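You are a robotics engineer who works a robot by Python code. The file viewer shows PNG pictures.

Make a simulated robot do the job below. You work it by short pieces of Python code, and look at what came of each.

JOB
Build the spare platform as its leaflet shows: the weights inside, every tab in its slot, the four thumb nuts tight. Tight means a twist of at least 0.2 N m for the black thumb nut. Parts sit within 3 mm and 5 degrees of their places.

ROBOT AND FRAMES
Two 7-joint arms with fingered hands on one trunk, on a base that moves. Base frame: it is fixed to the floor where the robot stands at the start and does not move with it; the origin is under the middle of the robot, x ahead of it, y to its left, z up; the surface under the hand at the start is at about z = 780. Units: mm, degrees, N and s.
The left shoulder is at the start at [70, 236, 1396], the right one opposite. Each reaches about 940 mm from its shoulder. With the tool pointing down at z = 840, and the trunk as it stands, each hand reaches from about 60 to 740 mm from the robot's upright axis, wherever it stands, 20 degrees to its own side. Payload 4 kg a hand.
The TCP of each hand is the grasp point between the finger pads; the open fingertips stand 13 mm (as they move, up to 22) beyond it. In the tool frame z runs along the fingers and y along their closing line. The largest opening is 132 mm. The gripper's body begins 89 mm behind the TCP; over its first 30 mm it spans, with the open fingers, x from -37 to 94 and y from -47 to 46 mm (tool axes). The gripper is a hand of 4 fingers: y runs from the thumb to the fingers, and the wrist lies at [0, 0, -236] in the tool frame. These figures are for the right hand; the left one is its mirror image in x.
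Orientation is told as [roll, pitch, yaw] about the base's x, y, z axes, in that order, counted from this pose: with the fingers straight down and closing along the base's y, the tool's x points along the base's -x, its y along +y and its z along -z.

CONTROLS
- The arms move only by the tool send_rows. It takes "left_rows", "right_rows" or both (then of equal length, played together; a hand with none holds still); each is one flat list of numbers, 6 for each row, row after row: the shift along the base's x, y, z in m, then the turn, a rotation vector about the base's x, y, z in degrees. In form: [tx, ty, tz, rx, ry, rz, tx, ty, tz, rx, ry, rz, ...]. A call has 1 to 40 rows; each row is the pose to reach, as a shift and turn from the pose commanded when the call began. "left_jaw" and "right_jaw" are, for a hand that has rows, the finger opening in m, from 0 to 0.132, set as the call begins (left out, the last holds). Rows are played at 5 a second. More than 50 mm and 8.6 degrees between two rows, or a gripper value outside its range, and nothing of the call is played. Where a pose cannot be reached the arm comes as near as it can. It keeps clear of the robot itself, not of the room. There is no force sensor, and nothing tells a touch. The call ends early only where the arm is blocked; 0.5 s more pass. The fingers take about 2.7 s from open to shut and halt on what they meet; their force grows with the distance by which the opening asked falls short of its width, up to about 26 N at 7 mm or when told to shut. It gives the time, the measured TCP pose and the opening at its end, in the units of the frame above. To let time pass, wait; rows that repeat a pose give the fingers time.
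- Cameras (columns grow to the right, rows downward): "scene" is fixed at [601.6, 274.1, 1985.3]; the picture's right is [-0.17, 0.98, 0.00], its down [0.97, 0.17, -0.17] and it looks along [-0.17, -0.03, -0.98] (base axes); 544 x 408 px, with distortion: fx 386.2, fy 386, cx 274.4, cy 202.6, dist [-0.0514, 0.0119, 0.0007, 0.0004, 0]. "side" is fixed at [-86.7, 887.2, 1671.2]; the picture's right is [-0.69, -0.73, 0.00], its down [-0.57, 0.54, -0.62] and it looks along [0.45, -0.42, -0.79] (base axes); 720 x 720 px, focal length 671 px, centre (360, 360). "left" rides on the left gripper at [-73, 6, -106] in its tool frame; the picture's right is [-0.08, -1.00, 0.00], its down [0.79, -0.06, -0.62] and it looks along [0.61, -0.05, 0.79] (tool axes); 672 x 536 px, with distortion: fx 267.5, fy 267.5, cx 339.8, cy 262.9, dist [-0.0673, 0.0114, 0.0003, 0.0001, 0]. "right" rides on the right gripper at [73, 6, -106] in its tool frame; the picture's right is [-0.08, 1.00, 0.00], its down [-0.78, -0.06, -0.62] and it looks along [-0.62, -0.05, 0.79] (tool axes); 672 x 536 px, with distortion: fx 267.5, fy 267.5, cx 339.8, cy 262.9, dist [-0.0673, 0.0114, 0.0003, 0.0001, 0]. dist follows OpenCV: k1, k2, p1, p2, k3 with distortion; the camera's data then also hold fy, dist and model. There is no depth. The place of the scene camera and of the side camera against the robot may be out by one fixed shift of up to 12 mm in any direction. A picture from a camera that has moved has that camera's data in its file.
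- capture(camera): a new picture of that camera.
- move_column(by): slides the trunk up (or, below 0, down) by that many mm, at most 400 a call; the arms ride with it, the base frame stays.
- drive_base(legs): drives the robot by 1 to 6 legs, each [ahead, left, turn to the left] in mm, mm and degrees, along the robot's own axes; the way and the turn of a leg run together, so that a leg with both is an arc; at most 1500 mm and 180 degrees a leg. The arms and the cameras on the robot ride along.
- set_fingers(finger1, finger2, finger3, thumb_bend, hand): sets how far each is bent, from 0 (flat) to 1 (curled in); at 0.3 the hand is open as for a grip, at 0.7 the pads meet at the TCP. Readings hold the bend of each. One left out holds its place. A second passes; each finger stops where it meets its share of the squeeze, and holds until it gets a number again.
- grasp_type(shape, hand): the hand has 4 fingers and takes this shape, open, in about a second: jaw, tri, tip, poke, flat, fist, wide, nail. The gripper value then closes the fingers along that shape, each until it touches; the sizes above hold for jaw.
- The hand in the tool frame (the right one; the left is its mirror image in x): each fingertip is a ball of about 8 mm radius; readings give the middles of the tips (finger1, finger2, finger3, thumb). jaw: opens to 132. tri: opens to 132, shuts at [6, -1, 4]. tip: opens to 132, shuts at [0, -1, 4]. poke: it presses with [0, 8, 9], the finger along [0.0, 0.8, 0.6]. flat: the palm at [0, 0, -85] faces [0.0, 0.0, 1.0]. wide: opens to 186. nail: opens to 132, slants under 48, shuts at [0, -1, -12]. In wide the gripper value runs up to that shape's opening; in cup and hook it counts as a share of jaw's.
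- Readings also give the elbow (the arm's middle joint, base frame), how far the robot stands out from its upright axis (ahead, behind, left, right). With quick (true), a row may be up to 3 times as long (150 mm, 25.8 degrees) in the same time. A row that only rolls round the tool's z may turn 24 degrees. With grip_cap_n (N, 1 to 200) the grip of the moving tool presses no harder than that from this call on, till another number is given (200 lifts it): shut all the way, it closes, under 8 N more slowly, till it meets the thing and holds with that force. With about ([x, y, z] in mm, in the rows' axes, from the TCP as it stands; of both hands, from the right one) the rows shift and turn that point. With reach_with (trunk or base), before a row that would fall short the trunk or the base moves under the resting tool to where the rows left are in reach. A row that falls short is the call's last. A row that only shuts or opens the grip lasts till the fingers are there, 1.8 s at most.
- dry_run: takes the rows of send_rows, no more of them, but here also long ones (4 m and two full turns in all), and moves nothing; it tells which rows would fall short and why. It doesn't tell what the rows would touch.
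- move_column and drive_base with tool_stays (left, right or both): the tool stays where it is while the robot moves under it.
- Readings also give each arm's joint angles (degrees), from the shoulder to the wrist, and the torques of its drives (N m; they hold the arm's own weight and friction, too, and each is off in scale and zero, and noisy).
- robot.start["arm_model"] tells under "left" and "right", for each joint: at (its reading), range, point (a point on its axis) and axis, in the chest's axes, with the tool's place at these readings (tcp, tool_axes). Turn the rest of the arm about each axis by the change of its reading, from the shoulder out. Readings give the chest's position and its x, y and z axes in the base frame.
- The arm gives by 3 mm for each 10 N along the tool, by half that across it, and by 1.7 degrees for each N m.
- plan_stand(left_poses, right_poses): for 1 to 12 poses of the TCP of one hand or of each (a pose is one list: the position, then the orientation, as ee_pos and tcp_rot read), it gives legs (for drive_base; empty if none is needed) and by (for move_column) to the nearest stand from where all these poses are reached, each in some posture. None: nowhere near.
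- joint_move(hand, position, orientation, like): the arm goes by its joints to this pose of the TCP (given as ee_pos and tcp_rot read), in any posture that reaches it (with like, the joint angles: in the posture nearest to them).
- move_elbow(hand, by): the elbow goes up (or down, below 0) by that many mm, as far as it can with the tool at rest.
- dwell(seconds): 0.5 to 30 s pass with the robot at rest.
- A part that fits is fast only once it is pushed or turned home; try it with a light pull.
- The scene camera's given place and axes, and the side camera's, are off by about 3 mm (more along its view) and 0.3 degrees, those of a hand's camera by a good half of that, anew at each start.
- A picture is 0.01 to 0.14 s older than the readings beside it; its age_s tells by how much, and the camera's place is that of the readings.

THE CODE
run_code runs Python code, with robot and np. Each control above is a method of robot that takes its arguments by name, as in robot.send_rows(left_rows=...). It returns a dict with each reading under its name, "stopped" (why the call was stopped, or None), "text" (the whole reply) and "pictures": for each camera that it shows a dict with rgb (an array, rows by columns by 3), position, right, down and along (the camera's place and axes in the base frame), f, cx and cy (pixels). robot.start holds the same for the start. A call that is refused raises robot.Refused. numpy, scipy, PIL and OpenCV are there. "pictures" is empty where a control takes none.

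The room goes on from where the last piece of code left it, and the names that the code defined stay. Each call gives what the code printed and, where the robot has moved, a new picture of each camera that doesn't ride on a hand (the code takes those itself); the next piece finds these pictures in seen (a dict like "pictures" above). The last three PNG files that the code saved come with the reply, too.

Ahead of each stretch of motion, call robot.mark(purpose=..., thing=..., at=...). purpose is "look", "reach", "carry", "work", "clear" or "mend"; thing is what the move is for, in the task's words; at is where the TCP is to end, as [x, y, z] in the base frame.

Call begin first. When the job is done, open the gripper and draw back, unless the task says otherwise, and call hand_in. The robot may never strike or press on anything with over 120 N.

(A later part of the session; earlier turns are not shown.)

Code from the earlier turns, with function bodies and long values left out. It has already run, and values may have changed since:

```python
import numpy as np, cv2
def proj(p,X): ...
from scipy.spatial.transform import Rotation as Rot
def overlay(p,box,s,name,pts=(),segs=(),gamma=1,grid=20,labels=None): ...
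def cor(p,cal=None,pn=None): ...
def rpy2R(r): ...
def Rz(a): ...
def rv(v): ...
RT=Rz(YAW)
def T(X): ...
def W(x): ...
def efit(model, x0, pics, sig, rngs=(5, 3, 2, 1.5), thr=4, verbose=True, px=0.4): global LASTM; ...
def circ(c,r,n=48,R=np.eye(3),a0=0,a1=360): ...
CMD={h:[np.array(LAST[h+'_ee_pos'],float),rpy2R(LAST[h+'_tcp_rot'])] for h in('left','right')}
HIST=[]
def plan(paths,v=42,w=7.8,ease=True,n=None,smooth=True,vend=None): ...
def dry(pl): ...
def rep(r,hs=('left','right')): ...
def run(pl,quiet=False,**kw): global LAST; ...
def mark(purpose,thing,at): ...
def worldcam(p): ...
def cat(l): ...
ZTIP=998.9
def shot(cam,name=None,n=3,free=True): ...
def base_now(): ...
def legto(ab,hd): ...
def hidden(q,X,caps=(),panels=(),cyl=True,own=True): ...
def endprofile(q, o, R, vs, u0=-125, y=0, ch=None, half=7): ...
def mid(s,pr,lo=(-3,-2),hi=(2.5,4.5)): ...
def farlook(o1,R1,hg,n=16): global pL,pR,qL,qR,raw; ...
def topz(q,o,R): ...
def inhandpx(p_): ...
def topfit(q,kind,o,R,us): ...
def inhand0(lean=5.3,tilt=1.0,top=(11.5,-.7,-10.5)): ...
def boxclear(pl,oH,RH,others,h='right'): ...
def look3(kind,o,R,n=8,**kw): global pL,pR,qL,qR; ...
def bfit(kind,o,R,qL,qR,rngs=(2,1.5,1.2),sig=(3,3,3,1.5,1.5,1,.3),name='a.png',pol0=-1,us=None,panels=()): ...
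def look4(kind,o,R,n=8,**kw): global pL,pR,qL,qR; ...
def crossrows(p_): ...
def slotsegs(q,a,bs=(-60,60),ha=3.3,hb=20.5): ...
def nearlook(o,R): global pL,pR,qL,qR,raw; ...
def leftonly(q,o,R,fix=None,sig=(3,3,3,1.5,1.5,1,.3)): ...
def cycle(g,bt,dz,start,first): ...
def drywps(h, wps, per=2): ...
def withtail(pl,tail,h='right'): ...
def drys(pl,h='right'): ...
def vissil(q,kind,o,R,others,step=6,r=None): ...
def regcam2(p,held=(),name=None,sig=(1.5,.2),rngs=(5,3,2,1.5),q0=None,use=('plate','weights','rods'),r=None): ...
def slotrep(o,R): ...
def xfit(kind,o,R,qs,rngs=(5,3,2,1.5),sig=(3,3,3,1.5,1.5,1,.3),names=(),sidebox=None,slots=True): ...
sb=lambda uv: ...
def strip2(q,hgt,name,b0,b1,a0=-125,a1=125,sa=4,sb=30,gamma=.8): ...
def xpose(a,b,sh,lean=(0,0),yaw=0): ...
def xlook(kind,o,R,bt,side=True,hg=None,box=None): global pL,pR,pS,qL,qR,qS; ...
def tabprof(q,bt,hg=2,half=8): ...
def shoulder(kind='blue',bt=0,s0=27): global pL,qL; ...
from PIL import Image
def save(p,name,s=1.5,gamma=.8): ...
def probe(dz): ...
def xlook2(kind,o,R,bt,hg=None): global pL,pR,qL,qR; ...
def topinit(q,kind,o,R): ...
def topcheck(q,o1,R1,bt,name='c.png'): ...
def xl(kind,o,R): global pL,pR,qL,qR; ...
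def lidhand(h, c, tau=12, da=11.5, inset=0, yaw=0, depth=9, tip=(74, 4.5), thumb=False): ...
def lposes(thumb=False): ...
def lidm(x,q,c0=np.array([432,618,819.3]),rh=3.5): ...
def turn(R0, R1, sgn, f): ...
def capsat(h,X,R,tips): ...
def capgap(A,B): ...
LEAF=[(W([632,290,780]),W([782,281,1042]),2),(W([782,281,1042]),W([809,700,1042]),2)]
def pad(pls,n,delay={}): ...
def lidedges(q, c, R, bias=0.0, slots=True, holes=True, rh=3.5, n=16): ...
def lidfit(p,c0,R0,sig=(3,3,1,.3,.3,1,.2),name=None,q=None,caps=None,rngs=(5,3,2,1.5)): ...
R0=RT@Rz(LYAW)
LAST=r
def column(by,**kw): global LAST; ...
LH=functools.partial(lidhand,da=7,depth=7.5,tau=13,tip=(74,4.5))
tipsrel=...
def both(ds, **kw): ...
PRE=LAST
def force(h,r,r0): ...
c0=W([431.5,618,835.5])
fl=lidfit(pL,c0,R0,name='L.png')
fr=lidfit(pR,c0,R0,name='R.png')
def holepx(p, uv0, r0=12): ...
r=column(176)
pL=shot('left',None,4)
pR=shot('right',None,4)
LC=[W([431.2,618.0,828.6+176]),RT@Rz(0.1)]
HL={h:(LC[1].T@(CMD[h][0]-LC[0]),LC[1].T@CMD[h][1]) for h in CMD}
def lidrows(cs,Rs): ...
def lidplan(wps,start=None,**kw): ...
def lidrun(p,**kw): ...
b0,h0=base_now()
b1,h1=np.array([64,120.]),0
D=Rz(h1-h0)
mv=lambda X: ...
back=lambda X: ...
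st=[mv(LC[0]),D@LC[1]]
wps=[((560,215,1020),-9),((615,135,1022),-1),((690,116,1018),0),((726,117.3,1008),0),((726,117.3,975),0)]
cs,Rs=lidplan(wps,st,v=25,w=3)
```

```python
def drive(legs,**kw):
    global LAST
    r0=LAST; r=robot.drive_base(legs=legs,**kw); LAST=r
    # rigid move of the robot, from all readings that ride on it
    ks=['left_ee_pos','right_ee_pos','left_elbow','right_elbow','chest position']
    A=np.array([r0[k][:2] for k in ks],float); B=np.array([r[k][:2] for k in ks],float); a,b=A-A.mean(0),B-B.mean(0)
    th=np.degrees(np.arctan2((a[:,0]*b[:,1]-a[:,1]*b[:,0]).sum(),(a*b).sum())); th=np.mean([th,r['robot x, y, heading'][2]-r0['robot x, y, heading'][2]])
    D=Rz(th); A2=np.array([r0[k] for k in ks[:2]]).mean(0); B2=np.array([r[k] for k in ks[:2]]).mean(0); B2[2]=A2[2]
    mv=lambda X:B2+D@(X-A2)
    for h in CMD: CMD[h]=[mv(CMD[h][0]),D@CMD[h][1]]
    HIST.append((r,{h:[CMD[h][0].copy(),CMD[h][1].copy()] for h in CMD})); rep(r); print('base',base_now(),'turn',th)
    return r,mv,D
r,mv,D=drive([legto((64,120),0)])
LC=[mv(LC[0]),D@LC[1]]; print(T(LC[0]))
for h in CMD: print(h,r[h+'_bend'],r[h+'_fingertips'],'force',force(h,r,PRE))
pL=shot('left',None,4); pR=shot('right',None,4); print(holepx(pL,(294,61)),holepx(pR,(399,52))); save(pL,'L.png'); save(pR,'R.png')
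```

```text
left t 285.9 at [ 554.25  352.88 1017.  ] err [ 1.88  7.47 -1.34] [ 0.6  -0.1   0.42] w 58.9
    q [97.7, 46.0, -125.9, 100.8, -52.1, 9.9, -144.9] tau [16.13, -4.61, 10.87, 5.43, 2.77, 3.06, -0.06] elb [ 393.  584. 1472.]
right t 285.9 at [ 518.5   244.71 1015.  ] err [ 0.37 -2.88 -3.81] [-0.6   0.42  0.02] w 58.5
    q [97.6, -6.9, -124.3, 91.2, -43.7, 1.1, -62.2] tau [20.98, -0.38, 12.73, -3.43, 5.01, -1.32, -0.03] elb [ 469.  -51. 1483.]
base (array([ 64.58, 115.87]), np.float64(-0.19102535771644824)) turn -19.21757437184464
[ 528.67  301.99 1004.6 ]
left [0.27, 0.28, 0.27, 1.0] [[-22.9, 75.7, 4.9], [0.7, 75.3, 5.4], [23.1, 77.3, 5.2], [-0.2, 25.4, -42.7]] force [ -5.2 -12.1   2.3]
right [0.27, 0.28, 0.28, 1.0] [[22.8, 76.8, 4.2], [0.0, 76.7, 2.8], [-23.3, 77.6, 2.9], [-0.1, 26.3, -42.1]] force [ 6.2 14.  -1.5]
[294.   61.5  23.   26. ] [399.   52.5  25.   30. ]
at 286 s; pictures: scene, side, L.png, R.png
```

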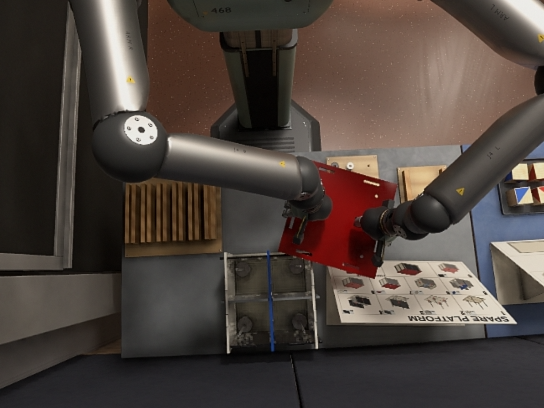

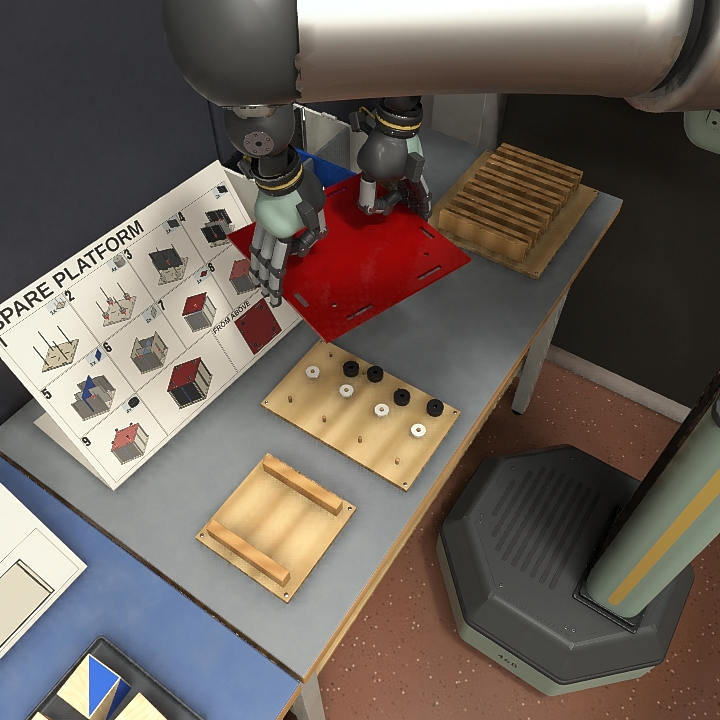

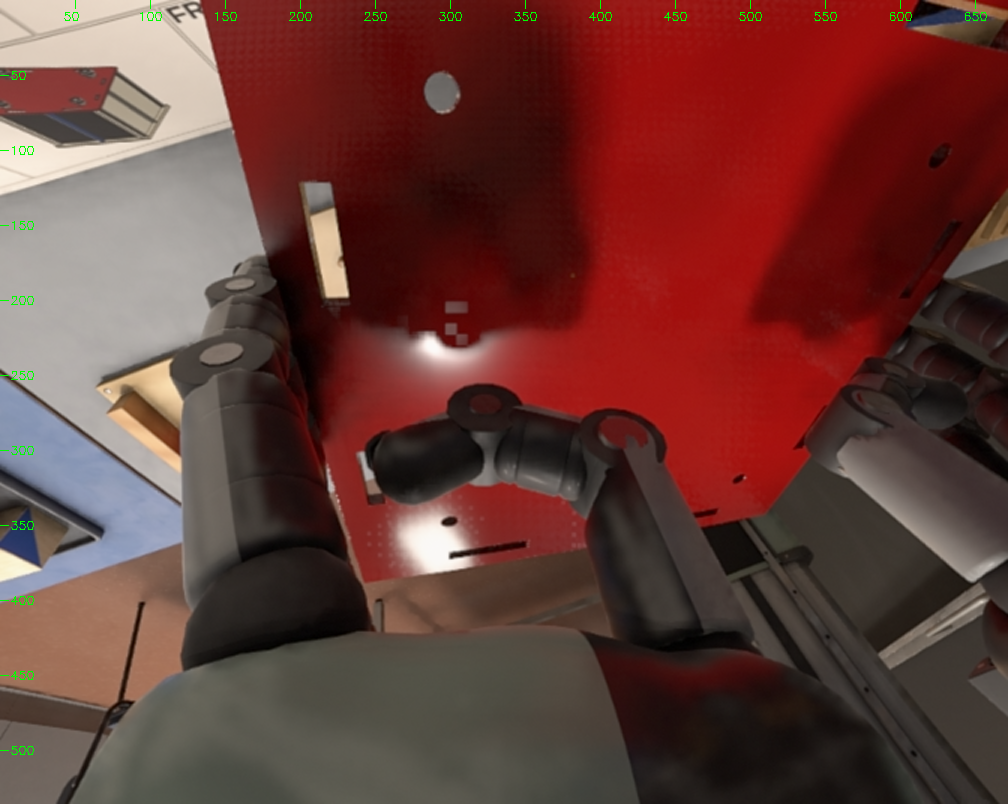

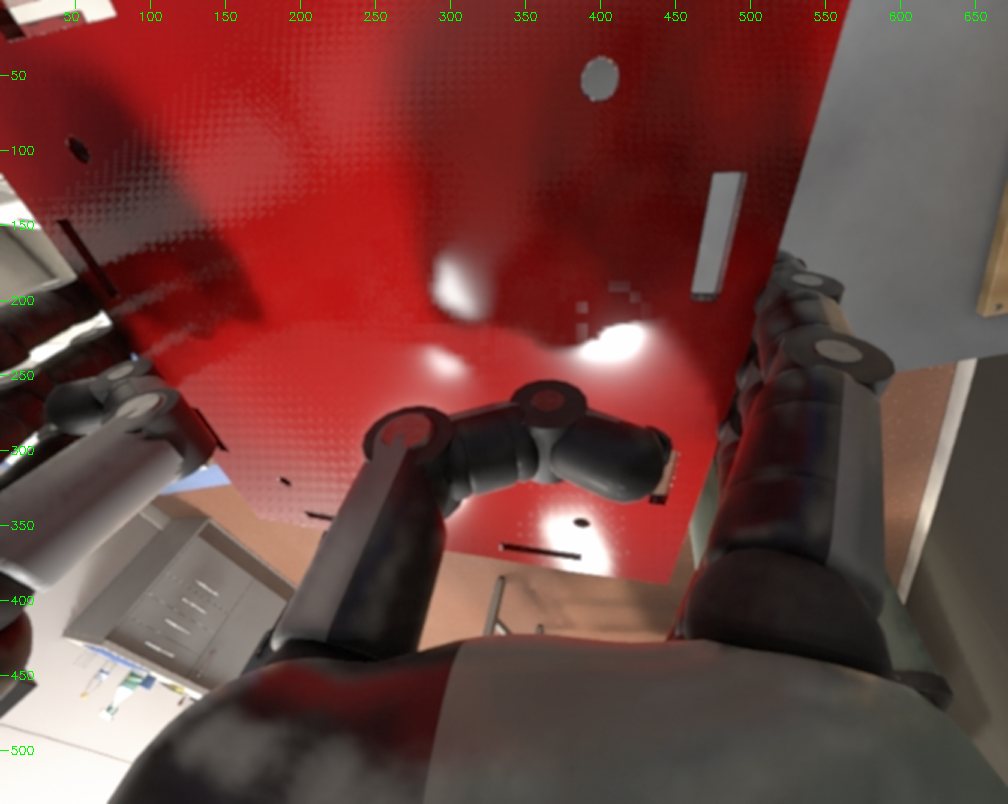

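```python
def lidfeat(q,c,R,bias=0.,rh=3.7,sw=3.5,n=24,hand=True):
    parts=[]; t=np.linspace(-118,118,n); cl=(q['position']-c)@R
    for nn in((1,0),(0,1),(-1,0),(0,-1)):
        nn=np.r_[nn,0.]; d=np.cross([0,0,1],nn); vis=cl@nn>125
        parts.append((c+((125+bias)*nn[None]+t[:,None]*d-[0,0,6 if vis else 0])@R.T,np.tile(R@d,(n,1))))
    for a in(-80,80):
        for b in(-80,80): parts.append(circ(c+R@[a,b,0],rh,16,R))
    for (a,b,ha,hb) in[(sa*110,sb_*60,sw,17+sw) for sa in(-1,1) for sb_ in(-1,1)]+[(sa*45,sb_*110,12+sw,sw) for sa in(-1,1) for sb_ in(-1,1)]:
        for nn in((1,0),(0,1),(-1,0),(0,-1)):
            nn=np.r_[nn,0.]; d=np.cross([0,0,1],nn); h_=abs(nn@[ha,hb,0]); l_=abs(d@[ha,hb,0]); ts=np.linspace(-l_+3,l_-3,5) if l_>5 else np.zeros(1)
            parts.append((c+(np.array([a,b,0])+h_*nn[None]+ts[:,None]*d)@R.T,np.tile(R@d,(len(ts),1))))
    return cat(parts)
def allcaps(own=None,r=None):
    r=LAST if r is None else r; out=[]
    for h in('left','right'):
        cs=capsat(h,np.array(r[h+'_ee_pos']),rpy2R(r[h+'_tcp_rot']),r[h+'_fingertips']); out+=cs[:-2] if h==own else cs
        if r[h+'_bend'][3]>.9:
            X,R=np.array(r[h+'_ee_pos']),rpy2R(r[h+'_tcp_rot']); P=[X+R@np.array(v) for v in((0,25,-42),(0,2,-36),(0,-28,-42),(0,-36,-88))]; out+=[(P[i],P[i+1],13) for i in range(3)]
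    return out
def lidfit2(q,c0,R0,sig=(3,3,3,1,1,1,.2,.3,.3),name=None,rngs=(8,5,3,2,1.5),box=None,s=2,extra=()):
    X,_=lidfeat(q,c0,R0); ok=~hidden(q,X,[(a,b,r_+2) for a,b,r_ in allcaps(q['cam'])+list(extra)],(),False)
    def m(x,q_):
        X,Tn=lidfeat(q,c0,R0,x[6],3.7+x[7],3.5+x[8]); dR=R0@rv(x[3:6])@R0.T; return (c0+R0@x[:3]+(X-c0)@dR.T)[ok],(Tn@dR.T)[ok]
    x=efit(m,np.zeros(9),[q],sig,rngs=rngs,thr=3)
    if name: overlay(q,box or (0,0,672,430),s,name,pts=proj(q,m(x,q)[0]),gamma=.7)
    c=c0+R0@x[:3]; R=R0@rv(x[3:6]); print(q['cam'],'lid top',np.round(T(c),2),'turn',np.round(Rot.from_matrix(RT.T@R).as_rotvec(degrees=True),2)); return c,R
pL=shot('left',None,8); pR=shot('right',None,8); pS=shot('side',None,6)
c0=LC[0]+[0,0,6]
fs=lidfit2(cor(pS),c0,LC[1],name='S.png',box=(210,150,490,360),s=4,rngs=(4,3,2,1.5))
fl=lidfit2(worldcam(pL),*fs,name='L.png'); fr=lidfit2(worldcam(pR),*fs,name='R.png'); print(T(c0),Rot.from_matrix(RT.T@LC[1]).as_rotvec(degrees=True))
```

```text
fit [-4.89  2.63  5.3  -0.25 -0.21  0.15 -2.46 -1.44 -1.45] +- [1.03 0.83 1.24 0.14 0.11 0.1  0.18 0.17 0.13] n [141] med px 0.2
side lid top [ 524.91  306.08 1015.9 ] turn [ -0.29  -0.16 -18.97]
Traceback (most recent call last):
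  File "code194", line 24, in lidfit2
    x=efit(m,np.zeros(9),[q],sig,rngs=rngs,thr=3)
  File "code10", line 28, in efit
    s=least_squares(f,x,loss='cauchy',f_scale=1.5 if rg<=2 else rg,x_scale=np.minimum(sig,1)); x=s.x
  File "code10", line 27, in f
    return np.concatenate([(((proj(p,model(x,p)[0])-e)*n).sum(1)*w)[ok]/px for p,(e,n,ok,w) in zip(pics,M)]+[(x-x0)/sig])
                                     ~~~~~^^^^^
  File "code194", line 23, in m
    X,Tn=lidfeat(q,c0,R0,x[6],3.7+x[7],3.5+x[8]); dR=R0@rv(x[3:6])@R0.T; return (c0+R0@x[:3]+(X-c0)@dR.T)[ok],(Tn@dR.T)[ok]
                                                                                ~~~~~~~~~~~~~~~~~~~~~~~~~^^^^
IndexError: boolean index did not match indexed array along axis 0; size of axis is 320 but size of corresponding boolean axis is 256
at 286 s; pictures: S.png
```

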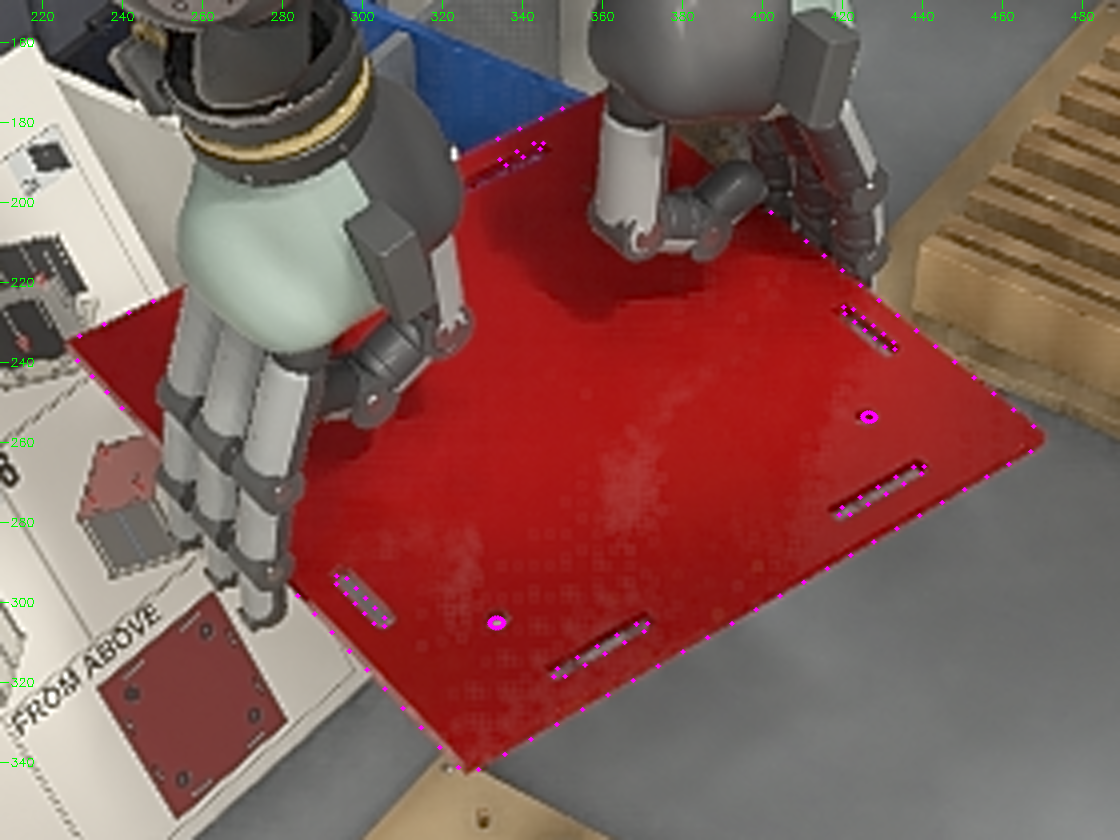

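```python
def lidfeat(q,c,R,bias=0.,rh=3.7,sw=3.5,n=24,inner=True):
    parts=[]; t=np.linspace(-118,118,n); cl=(q['position']-c)@R
    for nn in((1,0),(0,1),(-1,0),(0,-1)):
        nn=np.r_[nn,0.]; d=np.cross([0,0,1],nn); vis=cl@nn>125
        parts.append((c+((125+bias)*nn[None]+t[:,None]*d-[0,0,6 if vis else 0])@R.T,np.tile(R@d,(n,1))))
    if inner:
      for a in(-80,80):
        for b in(-80,80): parts.append(circ(c+R@[a,b,0],rh,16,R))
      for (a,b,ha,hb) in[(sa*110,sb_*60,3,20) for sa in(-1,1) for sb_ in(-1,1)]+[(sa*45,sb_*110,15,3) for sa in(-1,1) for sb_ in(-1,1)]:
        for nn in((1,0),(0,1),(-1,0),(0,-1)):
            nn=np.r_[nn,0.]; d=np.cross([0,0,1],nn); h_=abs(nn@[ha,hb,0])+sw-3; l_=abs(d@[ha,hb,0]); ts=np.linspace(-l_+3,l_-3,5) if l_>5 else np.zeros(1)
            parts.append((c+(np.array([a,b,0])+h_*nn[None]+ts[:,None]*d)@R.T,np.tile(R@d,(len(ts),1))))
    return cat(parts)
def lidfit2(q,c0,R0,sig=(3,3,3,1,1,1,.3,.3),name=None,rngs=(8,5,3,2,1.5),box=None,s=2,extra=(),inner=True):
    X,_=lidfeat(q,c0,R0,inner=inner); ok=~hidden(q,X,[(a,b,r_+2) for a,b,r_ in allcaps(q['cam'])+list(extra)],(),False)
    def m(x,q_):
        X,Tn=lidfeat(q,c0,R0,-.1,3.7+x[6],3.5+x[7],inner=inner); dR=R0@rv(x[3:6])@R0.T; return (c0+R0@x[:3]+(X-c0)@dR.T)[ok],(Tn@dR.T)[ok]
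    x=efit(m,np.zeros(8),[q],sig,rngs=rngs,thr=3)
    if name: overlay(q,box or (0,0,672,430),s,name,pts=proj(q,m(x,q)[0]),gamma=.7)
    c=c0+R0@x[:3]; R=R0@rv(x[3:6]); print(q['cam'],'lid top',np.round(T(c),2),'turn',np.round(Rot.from_matrix(RT.T@R).as_rotvec(degrees=True),2)); return c,R
fs=lidfit2(cor(pS),c0,LC[1],name='S.png',box=(210,150,490,360),s=4,rngs=(3,2,1.5),inner=False)
fl=lidfit2(worldcam(pL),*fs,name='L.png'); fr=lidfit2(worldcam(pR),*fs,name='R.png'); print(T(c0),Rot.from_matrix(RT.T@LC[1]).as_rotvec(degrees=True))
```

```text
fit [ 3.96 -3.64 -4.32 -0.02  0.08  0.09  0.    0.  ] +- [0.81 0.63 0.96 0.15 0.12 0.11 0.3  0.3 ] n [59] med px 0.06
side lid top [ 531.22  297.25 1006.28] turn [ -0.01   0.08 -19.02]
fit [-3.41  1.2   2.98  0.04 -0.03  0.08  0.15  0.07] +- [0.04 0.05 0.06 0.05 0.04 0.03 0.03 0.04] n [99] med px 0.14
left lid top [ 528.39  299.49 1009.27] turn [  0.02   0.04 -18.94]
fit [-1.71  3.7   2.64 -0.   -0.07 -0.67  0.23 -0.16] +- [0.07 0.07 0.08 0.06 0.07 0.04 0.04 0.07] n [72] med px 0.26
right lid top [ 530.81  301.3  1008.93] turn [ -0.03   0.01 -19.7 ]
[ 528.67  301.99 1010.6 ] [  0.     0.   -19.12]
at 286 s; pictures: S.png, L.png, R.png
```

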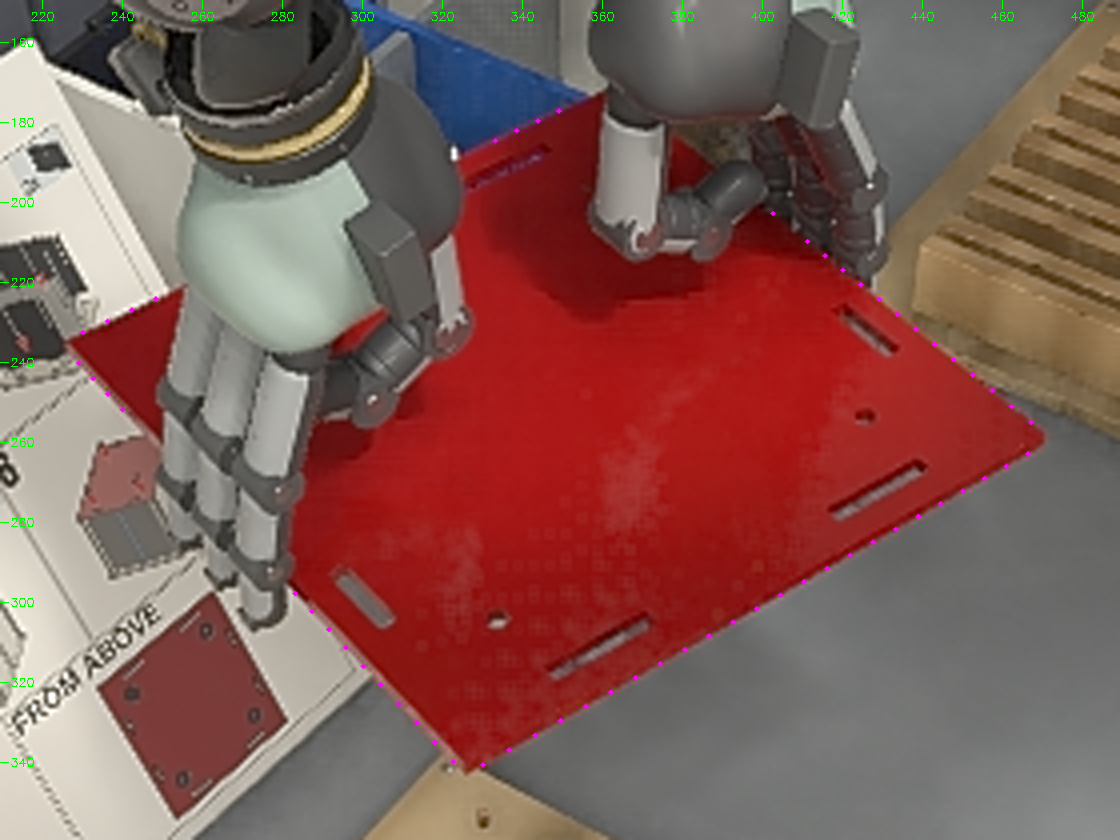

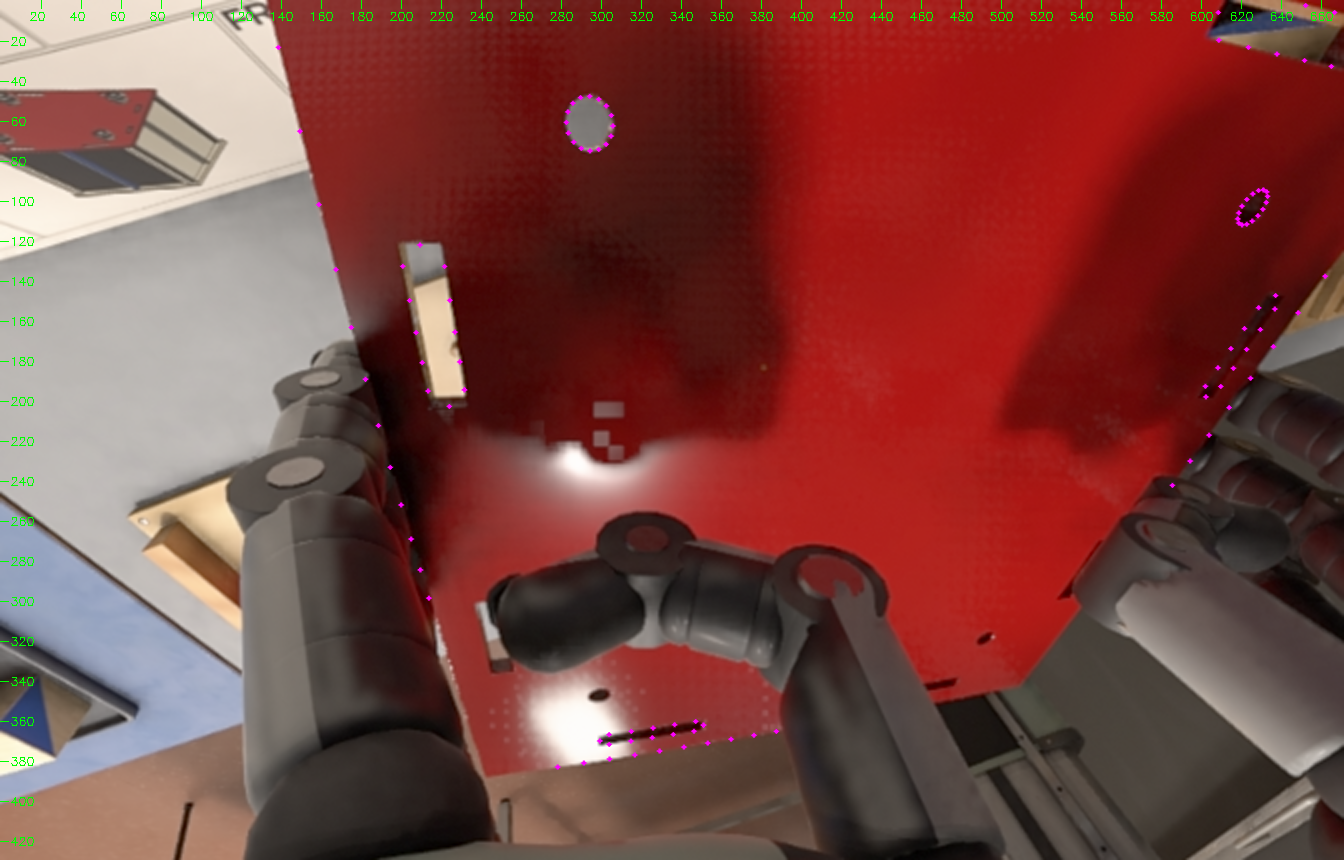

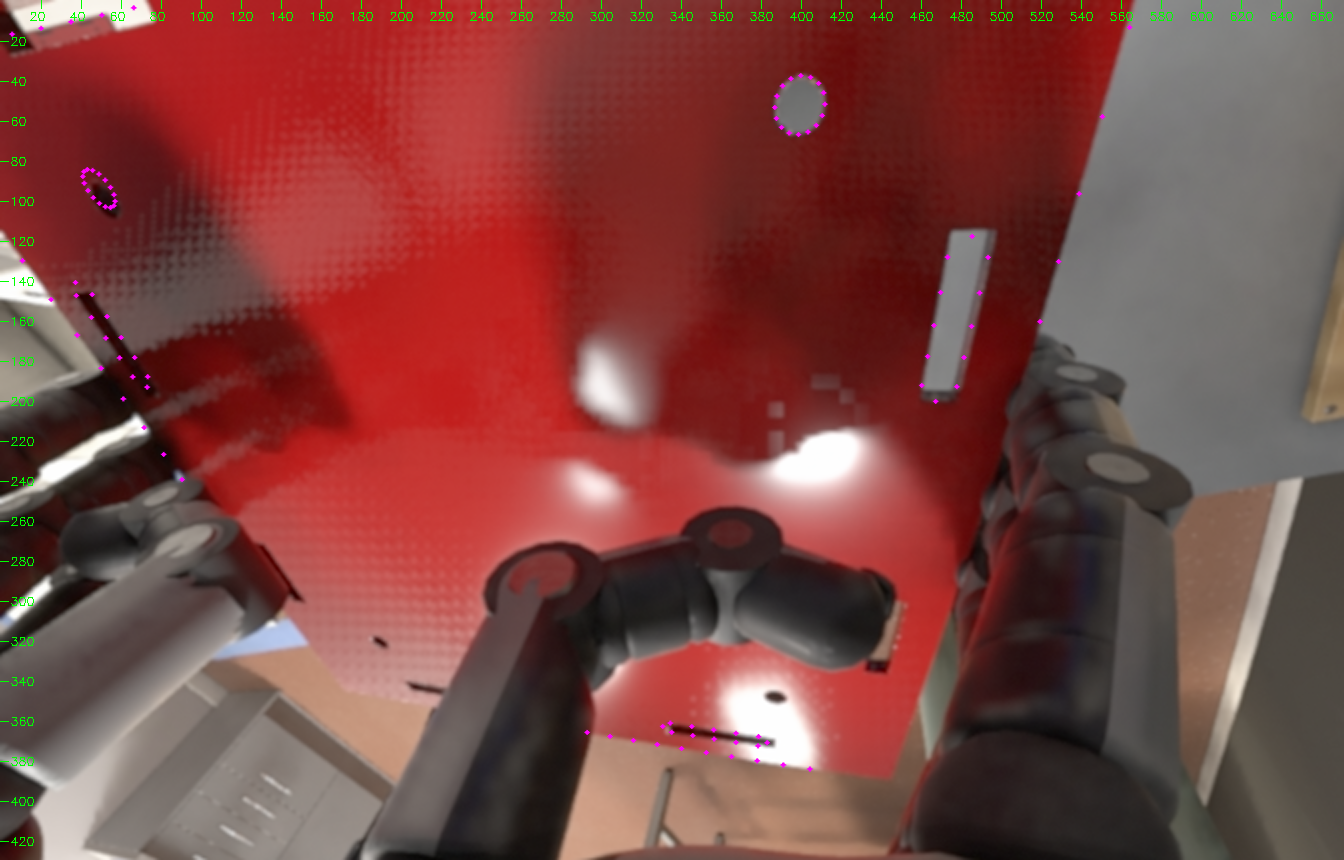

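```python
fr=lidfit2(worldcam(pR),fl[0]+W([1,1.5,0]),fl[1],rngs=(5,3,2,1.5))
wps=[((560,215,1021),-9),((615,137,1023),-1.5),((690,119,1019),-.2),((724,118.6,1012),-.2),((726,118.6,1007.5),-.2)]
p=lidplan(wps,v=20,w=2.4); p=(np.vstack([p[0],p[0][-1:]]),np.concatenate([p[1],p[1][-1:]]))
pl=lidrows(*p); s=dry(pl).split('\n')[0]; print(len(p[0]),s[:200])
print([round(capgap(LEAF,capsat('left',pl['left'][0][i],pl['left'][1][i],LAST['left_fingertips']))) for i in range(len(p[0]))])
if s.startswith('every'):
    r=lidrun(p)
    for h in CMD: print(h,r[h+'_bend'],r[h+'_fingertips'])
    pL=shot('left',None,8); pR=shot('right',None,8); pS=shot('side',None,6); c0=LC[0]+W([0,-1.5,4.7])
    fl=lidfit2(worldcam(pL),c0,LC[1],name='L.png'); fr=lidfit2(worldcam(pR),c0,LC[1],name='R.png')
```

```text
fit [ 0.01 -0.43 -0.52  0.17  0.05  0.13  0.19  0.17] +- [0.05 0.05 0.06 0.05 0.06 0.03 0.04 0.05] n [102] med px 0.27
right lid top [ 529.25  300.58 1008.74] turn [  0.19   0.06 -18.81]
19 every row is in reach
[144, 144, 143, 141, 137, 129, 121, 114, 108, 102, 92, 79, 66, 54, 44, 32, 25, 24, 24]
left t 289.9 at [ 735.45  178.19 1018.5 ] err [ 1.1  10.84 -2.74] [0.5 0.  0.6] w 58.4
    q [89.0, 5.9, -122.4, 48.5, -53.2, 27.9, -127.6] tau [25.57, -7.02, 11.64, 0.41, 3.36, 1.98, 0.01] elb [ 479.  357. 1434.]
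right t 289.9 at [ 736.1    61.86 1019.3 ] err [ 2.43 -1.87 -2.41] [-0.1  0.3  0. ] w 57.9
    q [91.5, 3.8, -130.0, 50.4, -45.9, 32.5, -120.5] tau [26.22, -6.17, 10.37, 0.71, 4.2, 1.51, 0.03] elb [ 481. -121. 1442.]
left [0.28, 0.29, 0.28, 1.0] [[-22.9, 75.7, 4.9], [-0.8, 74.8, 5.8], [23.3, 76.4, 4.6], [-0.2, 25.4, -42.7]]
right [0.27, 0.28, 0.28, 1.0] [[22.8, 76.6, 4.7], [0.2, 74.8, 3.0], [-22.8, 76.1, 4.3], [-0.1, 26.3, -42.1]]
fit [ 2.03  0.97 -1.66 -0.04 -0.3   0.07 -0.45 -0.66] +- [0.07 0.1  0.07 0.08 0.07 0.05 0.08 0.06] n [99] med px 0.26
left lid top [ 728.03  118.07 1010.54] turn [-0.04 -0.3  -0.13]
fit [ 1.9   0.44  0.02  1.08 -0.47 -0.81 -0.32 -2.79] +- [0.1  0.14 0.08 0.19 0.13 0.07 0.06 0.09] n [63] med px 0.29
right lid top [ 727.9   117.54 1012.22] turn [ 1.08 -0.47 -1.01]
at 290 s; pictures: scene, side, L.png, R.png
```

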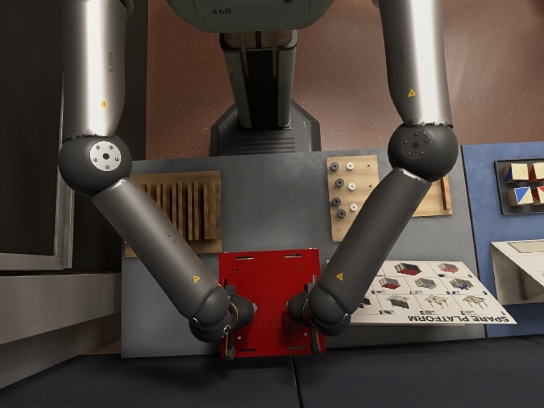

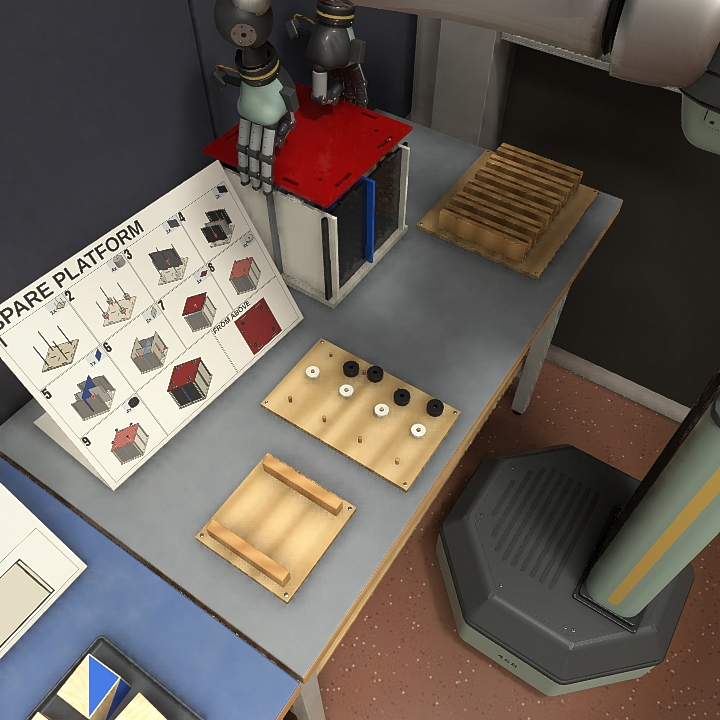

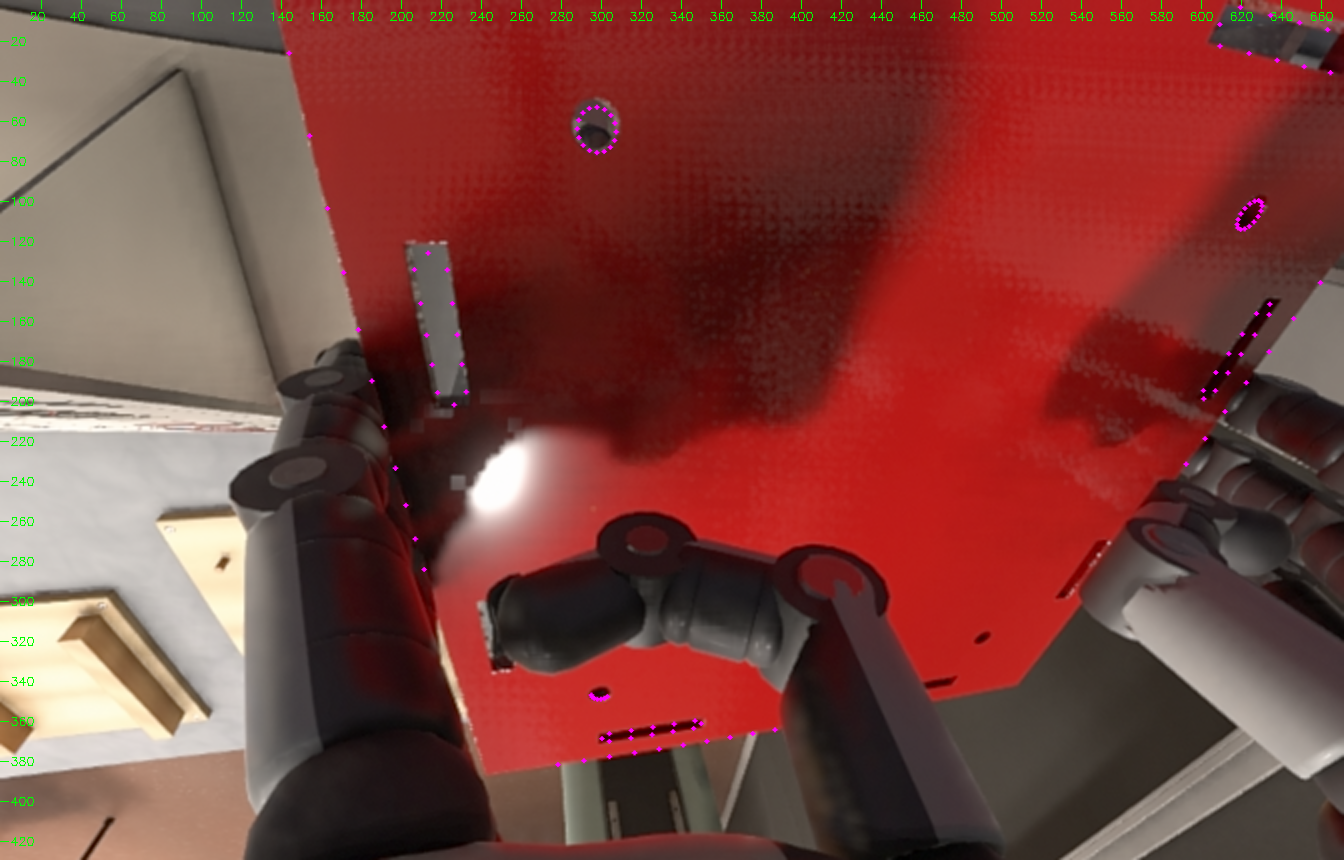

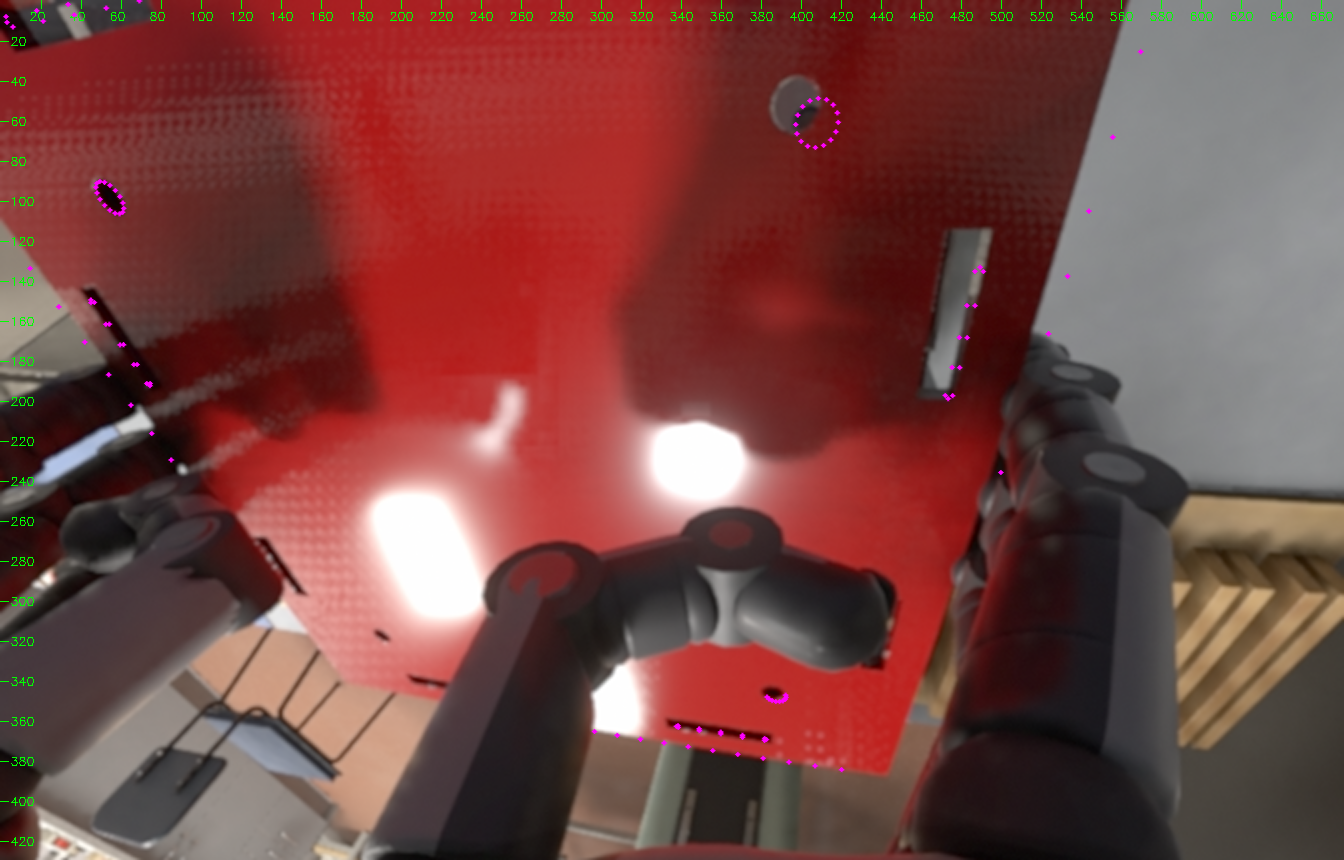

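```python
def lidfit3(p,c0,R0,name=None,rngs=(4,3,2,1.5),sig=(3,3,3,1,1,1)):
    q=worldcam(p); q['rgb']=np.repeat((200*p['rgb'][...,:1]/(p['rgb'].sum(2,keepdims=True)+10)+.1*p['rgb'][...,:1]),3,2)
    X,Tn=lidfeat(q,c0,R0,-.1,3.87,3.6); ok=~hidden(q,X,[(a,b,r_+2) for a,b,r_ in allcaps(q['cam'])],(),False)
    def m(x,q_):
        dR=R0@rv(x[3:6])@R0.T; return (c0+R0@x[:3]+(X-c0)@dR.T)[ok],(Tn@dR.T)[ok]
    x=efit(m,np.zeros(6),[q],sig,rngs=rngs,thr=2,verbose=False)
    if name: overlay(p,(0,0,672,430),2,name,pts=proj(q,m(x,q)[0]),gamma=.7)
    c=c0+R0@x[:3]; R=R0@rv(x[3:6]); print(q['cam'],'lid top',np.round(T(c),2),'turn',np.round(Rot.from_matrix(RT.T@R).as_rotvec(degrees=True),2)); return c,R
def intool(p,f): return (f[0]-p['tcp'])@p['Rt'],p['Rt'].T@f[1]
def outtool(p,g): return p['tcp']+p['Rt']@g[0],p['Rt']@g[1]
fl=lidfit3(pL,W([728.2,118.5,1010.5]),RT@Rz(0),name='L.png',rngs=(6,4,3,2,1.5))
fr=lidfit3(pR,W([728.5,120,1010.5]),RT@Rz(0),name='R.png',rngs=(6,4,3,2,1.5))
def holeview(p,f,ab,dz,s=40,half=6):
    # the view through a hole, squared up in the plane dz below the lid's top; up = far, left = left
    q=worldcam(p); b,a=np.meshgrid(np.arange(half,-half,-1/s),np.arange(half,-half,-1/s))
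    uv=proj(q,f[0]+np.c_[a.ravel()+ab[0],b.ravel()+ab[1],0*a.ravel()-dz]@f[1].T).reshape(*a.shape,2).astype(np.float32)
    im=cv2.remap(p['rgb'].astype(np.float32),uv[...,0],uv[...,1],cv2.INTER_CUBIC); mid=im[s*3:-s*3,s*3:-s*3]; lo,hi=np.percentile(mid[...,1],[1,99])
    im=np.ascontiguousarray((255*np.clip((im-lo*.7)/(hi*1.1-lo*.7),0,1)**.8).astype(np.uint8)); c=int(half*s)
    cv2.circle(im,(c,c),int(3*s),(0,255,0),1)
    for k in range(-half,half+1): cv2.line(im,(c+k*s,c-4),(c+k*s,c+4),(0,255,255)); cv2.line(im,(c-4,c+k*s),(c+4,c+k*s),(0,255,255))
    return im
dz=T(fl[0])[2]-ZTIP
Image.fromarray(np.hstack([holeview(pL,fl,(80,80),dz),holeview(pR,fr,(80,-80),dz)])).save('a.png')
```

```text
left lid top [ 728.76  118.16 1010.73] turn [ 0.1  -0.28 -0.12]
right lid top [ 729.29  119.98 1011.19] turn [0.05 0.18 0.02]
at 290 s; pictures: L.png, R.png, a.png
```

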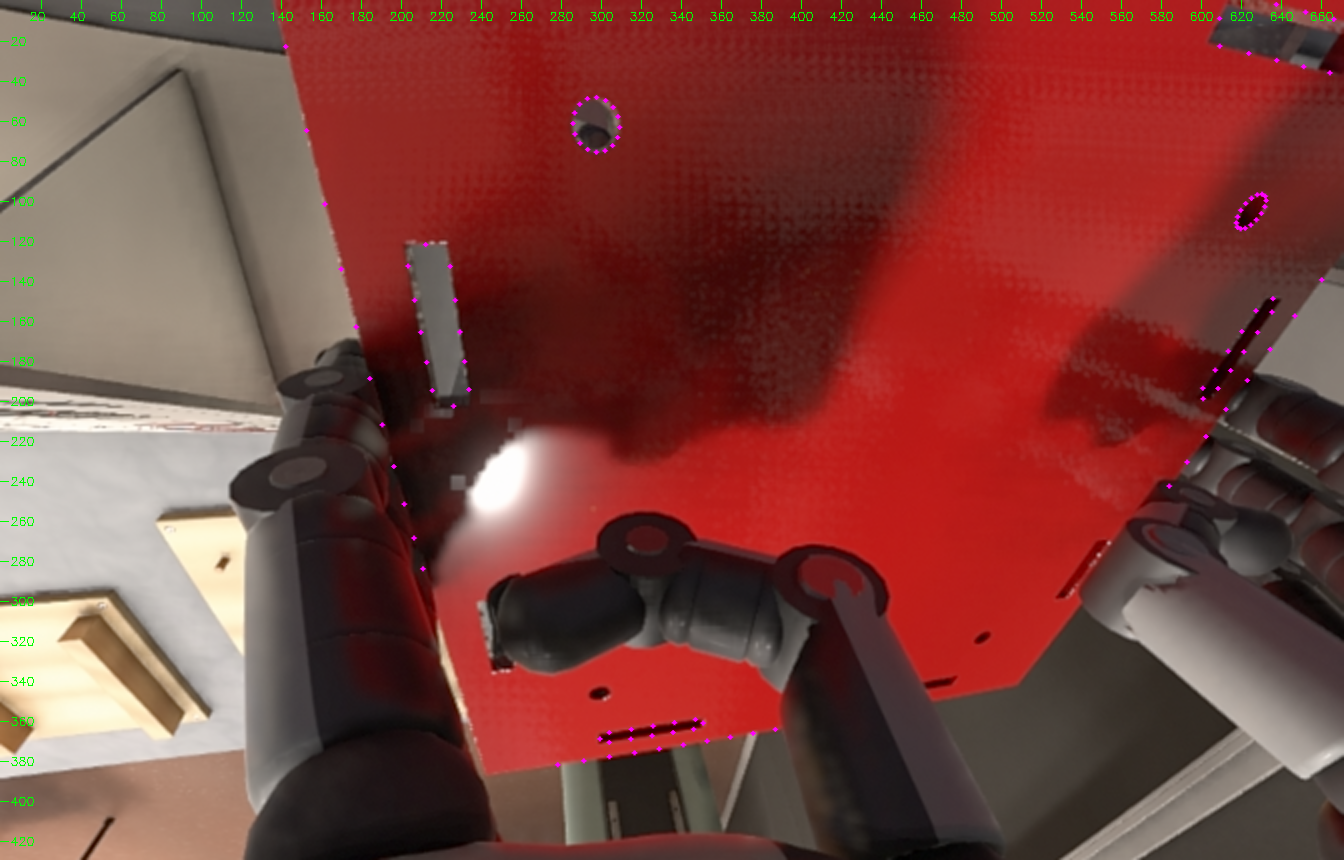

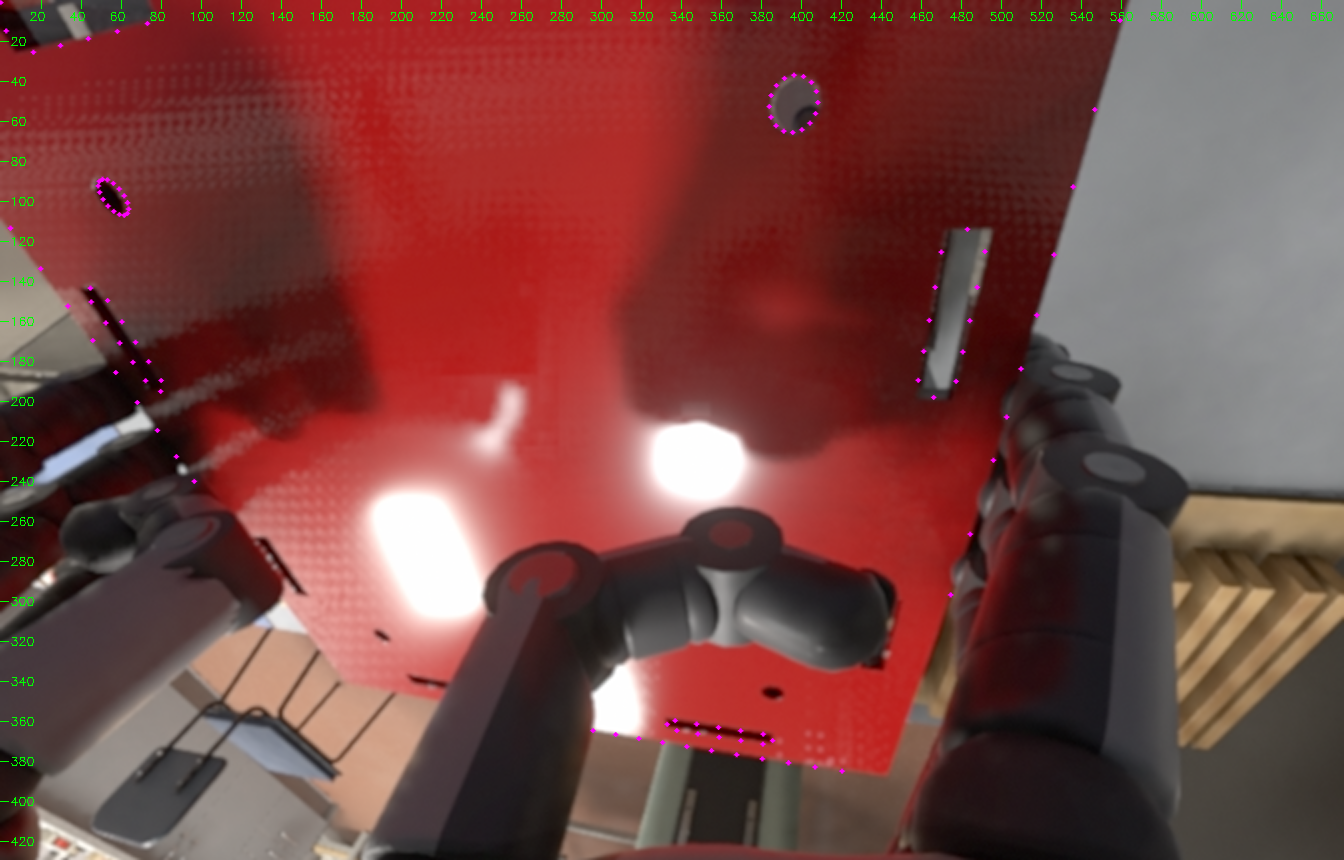

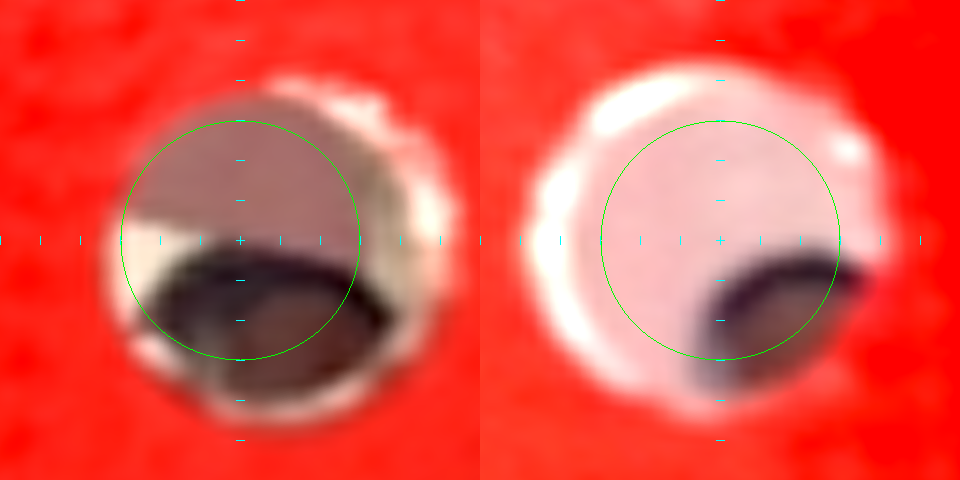

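```python
GL,GR=intool(pL,fl),intool(pR,fr)
def lidsteps(ds,yaws=None,**kw):
    cs=np.array([LC[0]+W(d) for d in ds]); Rs=np.array([Rz(0 if yaws is None else yaws[i])@LC[1] for i in range(len(ds))]); return lidrun((cs,Rs),**kw)
def lidlook(dz=None):
    global pL,pR,fl,fr,GL,GR
    pL=shot('left',None,8); pR=shot('right',None,8)
    fl=lidfit3(pL,*outtool(pL,GL),rngs=(5,3,2,1.5)); fr=lidfit3(pR,*outtool(pR,GR),rngs=(5,3,2,1.5)); GL,GR=intool(pL,fl),intool(pR,fr)
    dz=(T(fl[0])[2]+T(fr[0])[2])/2-ZTIP if dz is None else dz; print('top over tips',dz)
    Image.fromarray(np.hstack([holeview(pL,fl,(80,80),dz),holeview(pR,fr,(80,-80),dz)])).save('a.png')
r=lidsteps([(-1.3,-.8,-1),(-2.6,-1.5,-2.3),(-3.3,-1.9,-3.3),(-3.3,-1.9,-3.3)])
lidlook()
```

```text
left t 290.9 at [ 733.64  176.96 1015.7 ] err [ 2.58 11.51 -2.24] [ 0.5 -0.1  0.6] w 58.4
    q [88.8, 6.1, -122.1, 49.3, -52.9, 27.1, -127.2] tau [24.98, -7.71, 11.27, -0.21, 3.22, 2.01, -0.07] elb [ 479.  361. 1431.]
right t 290.9 at [ 732.49   60.42 1015.8 ] err [ 2.12 -1.4  -2.61] [-0.1  0.3  0. ] w 57.9
    q [91.4, 4.6, -129.8, 51.7, -45.7, 31.5, -120.4] tau [25.08, -5.5, 10.46, 0.54, 4.16, 1.5, 0.0] elb [ 477. -125. 1446.]
left lid top [ 726.76  116.95 1008.01] turn [-0.02 -0.38 -0.34]
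right lid top [ 726.7   118.77 1008.46] turn [ 0.08  0.25 -0.4 ]
top over tips 9.336114432010277
at 291 s; pictures: scene, side, a.png
```

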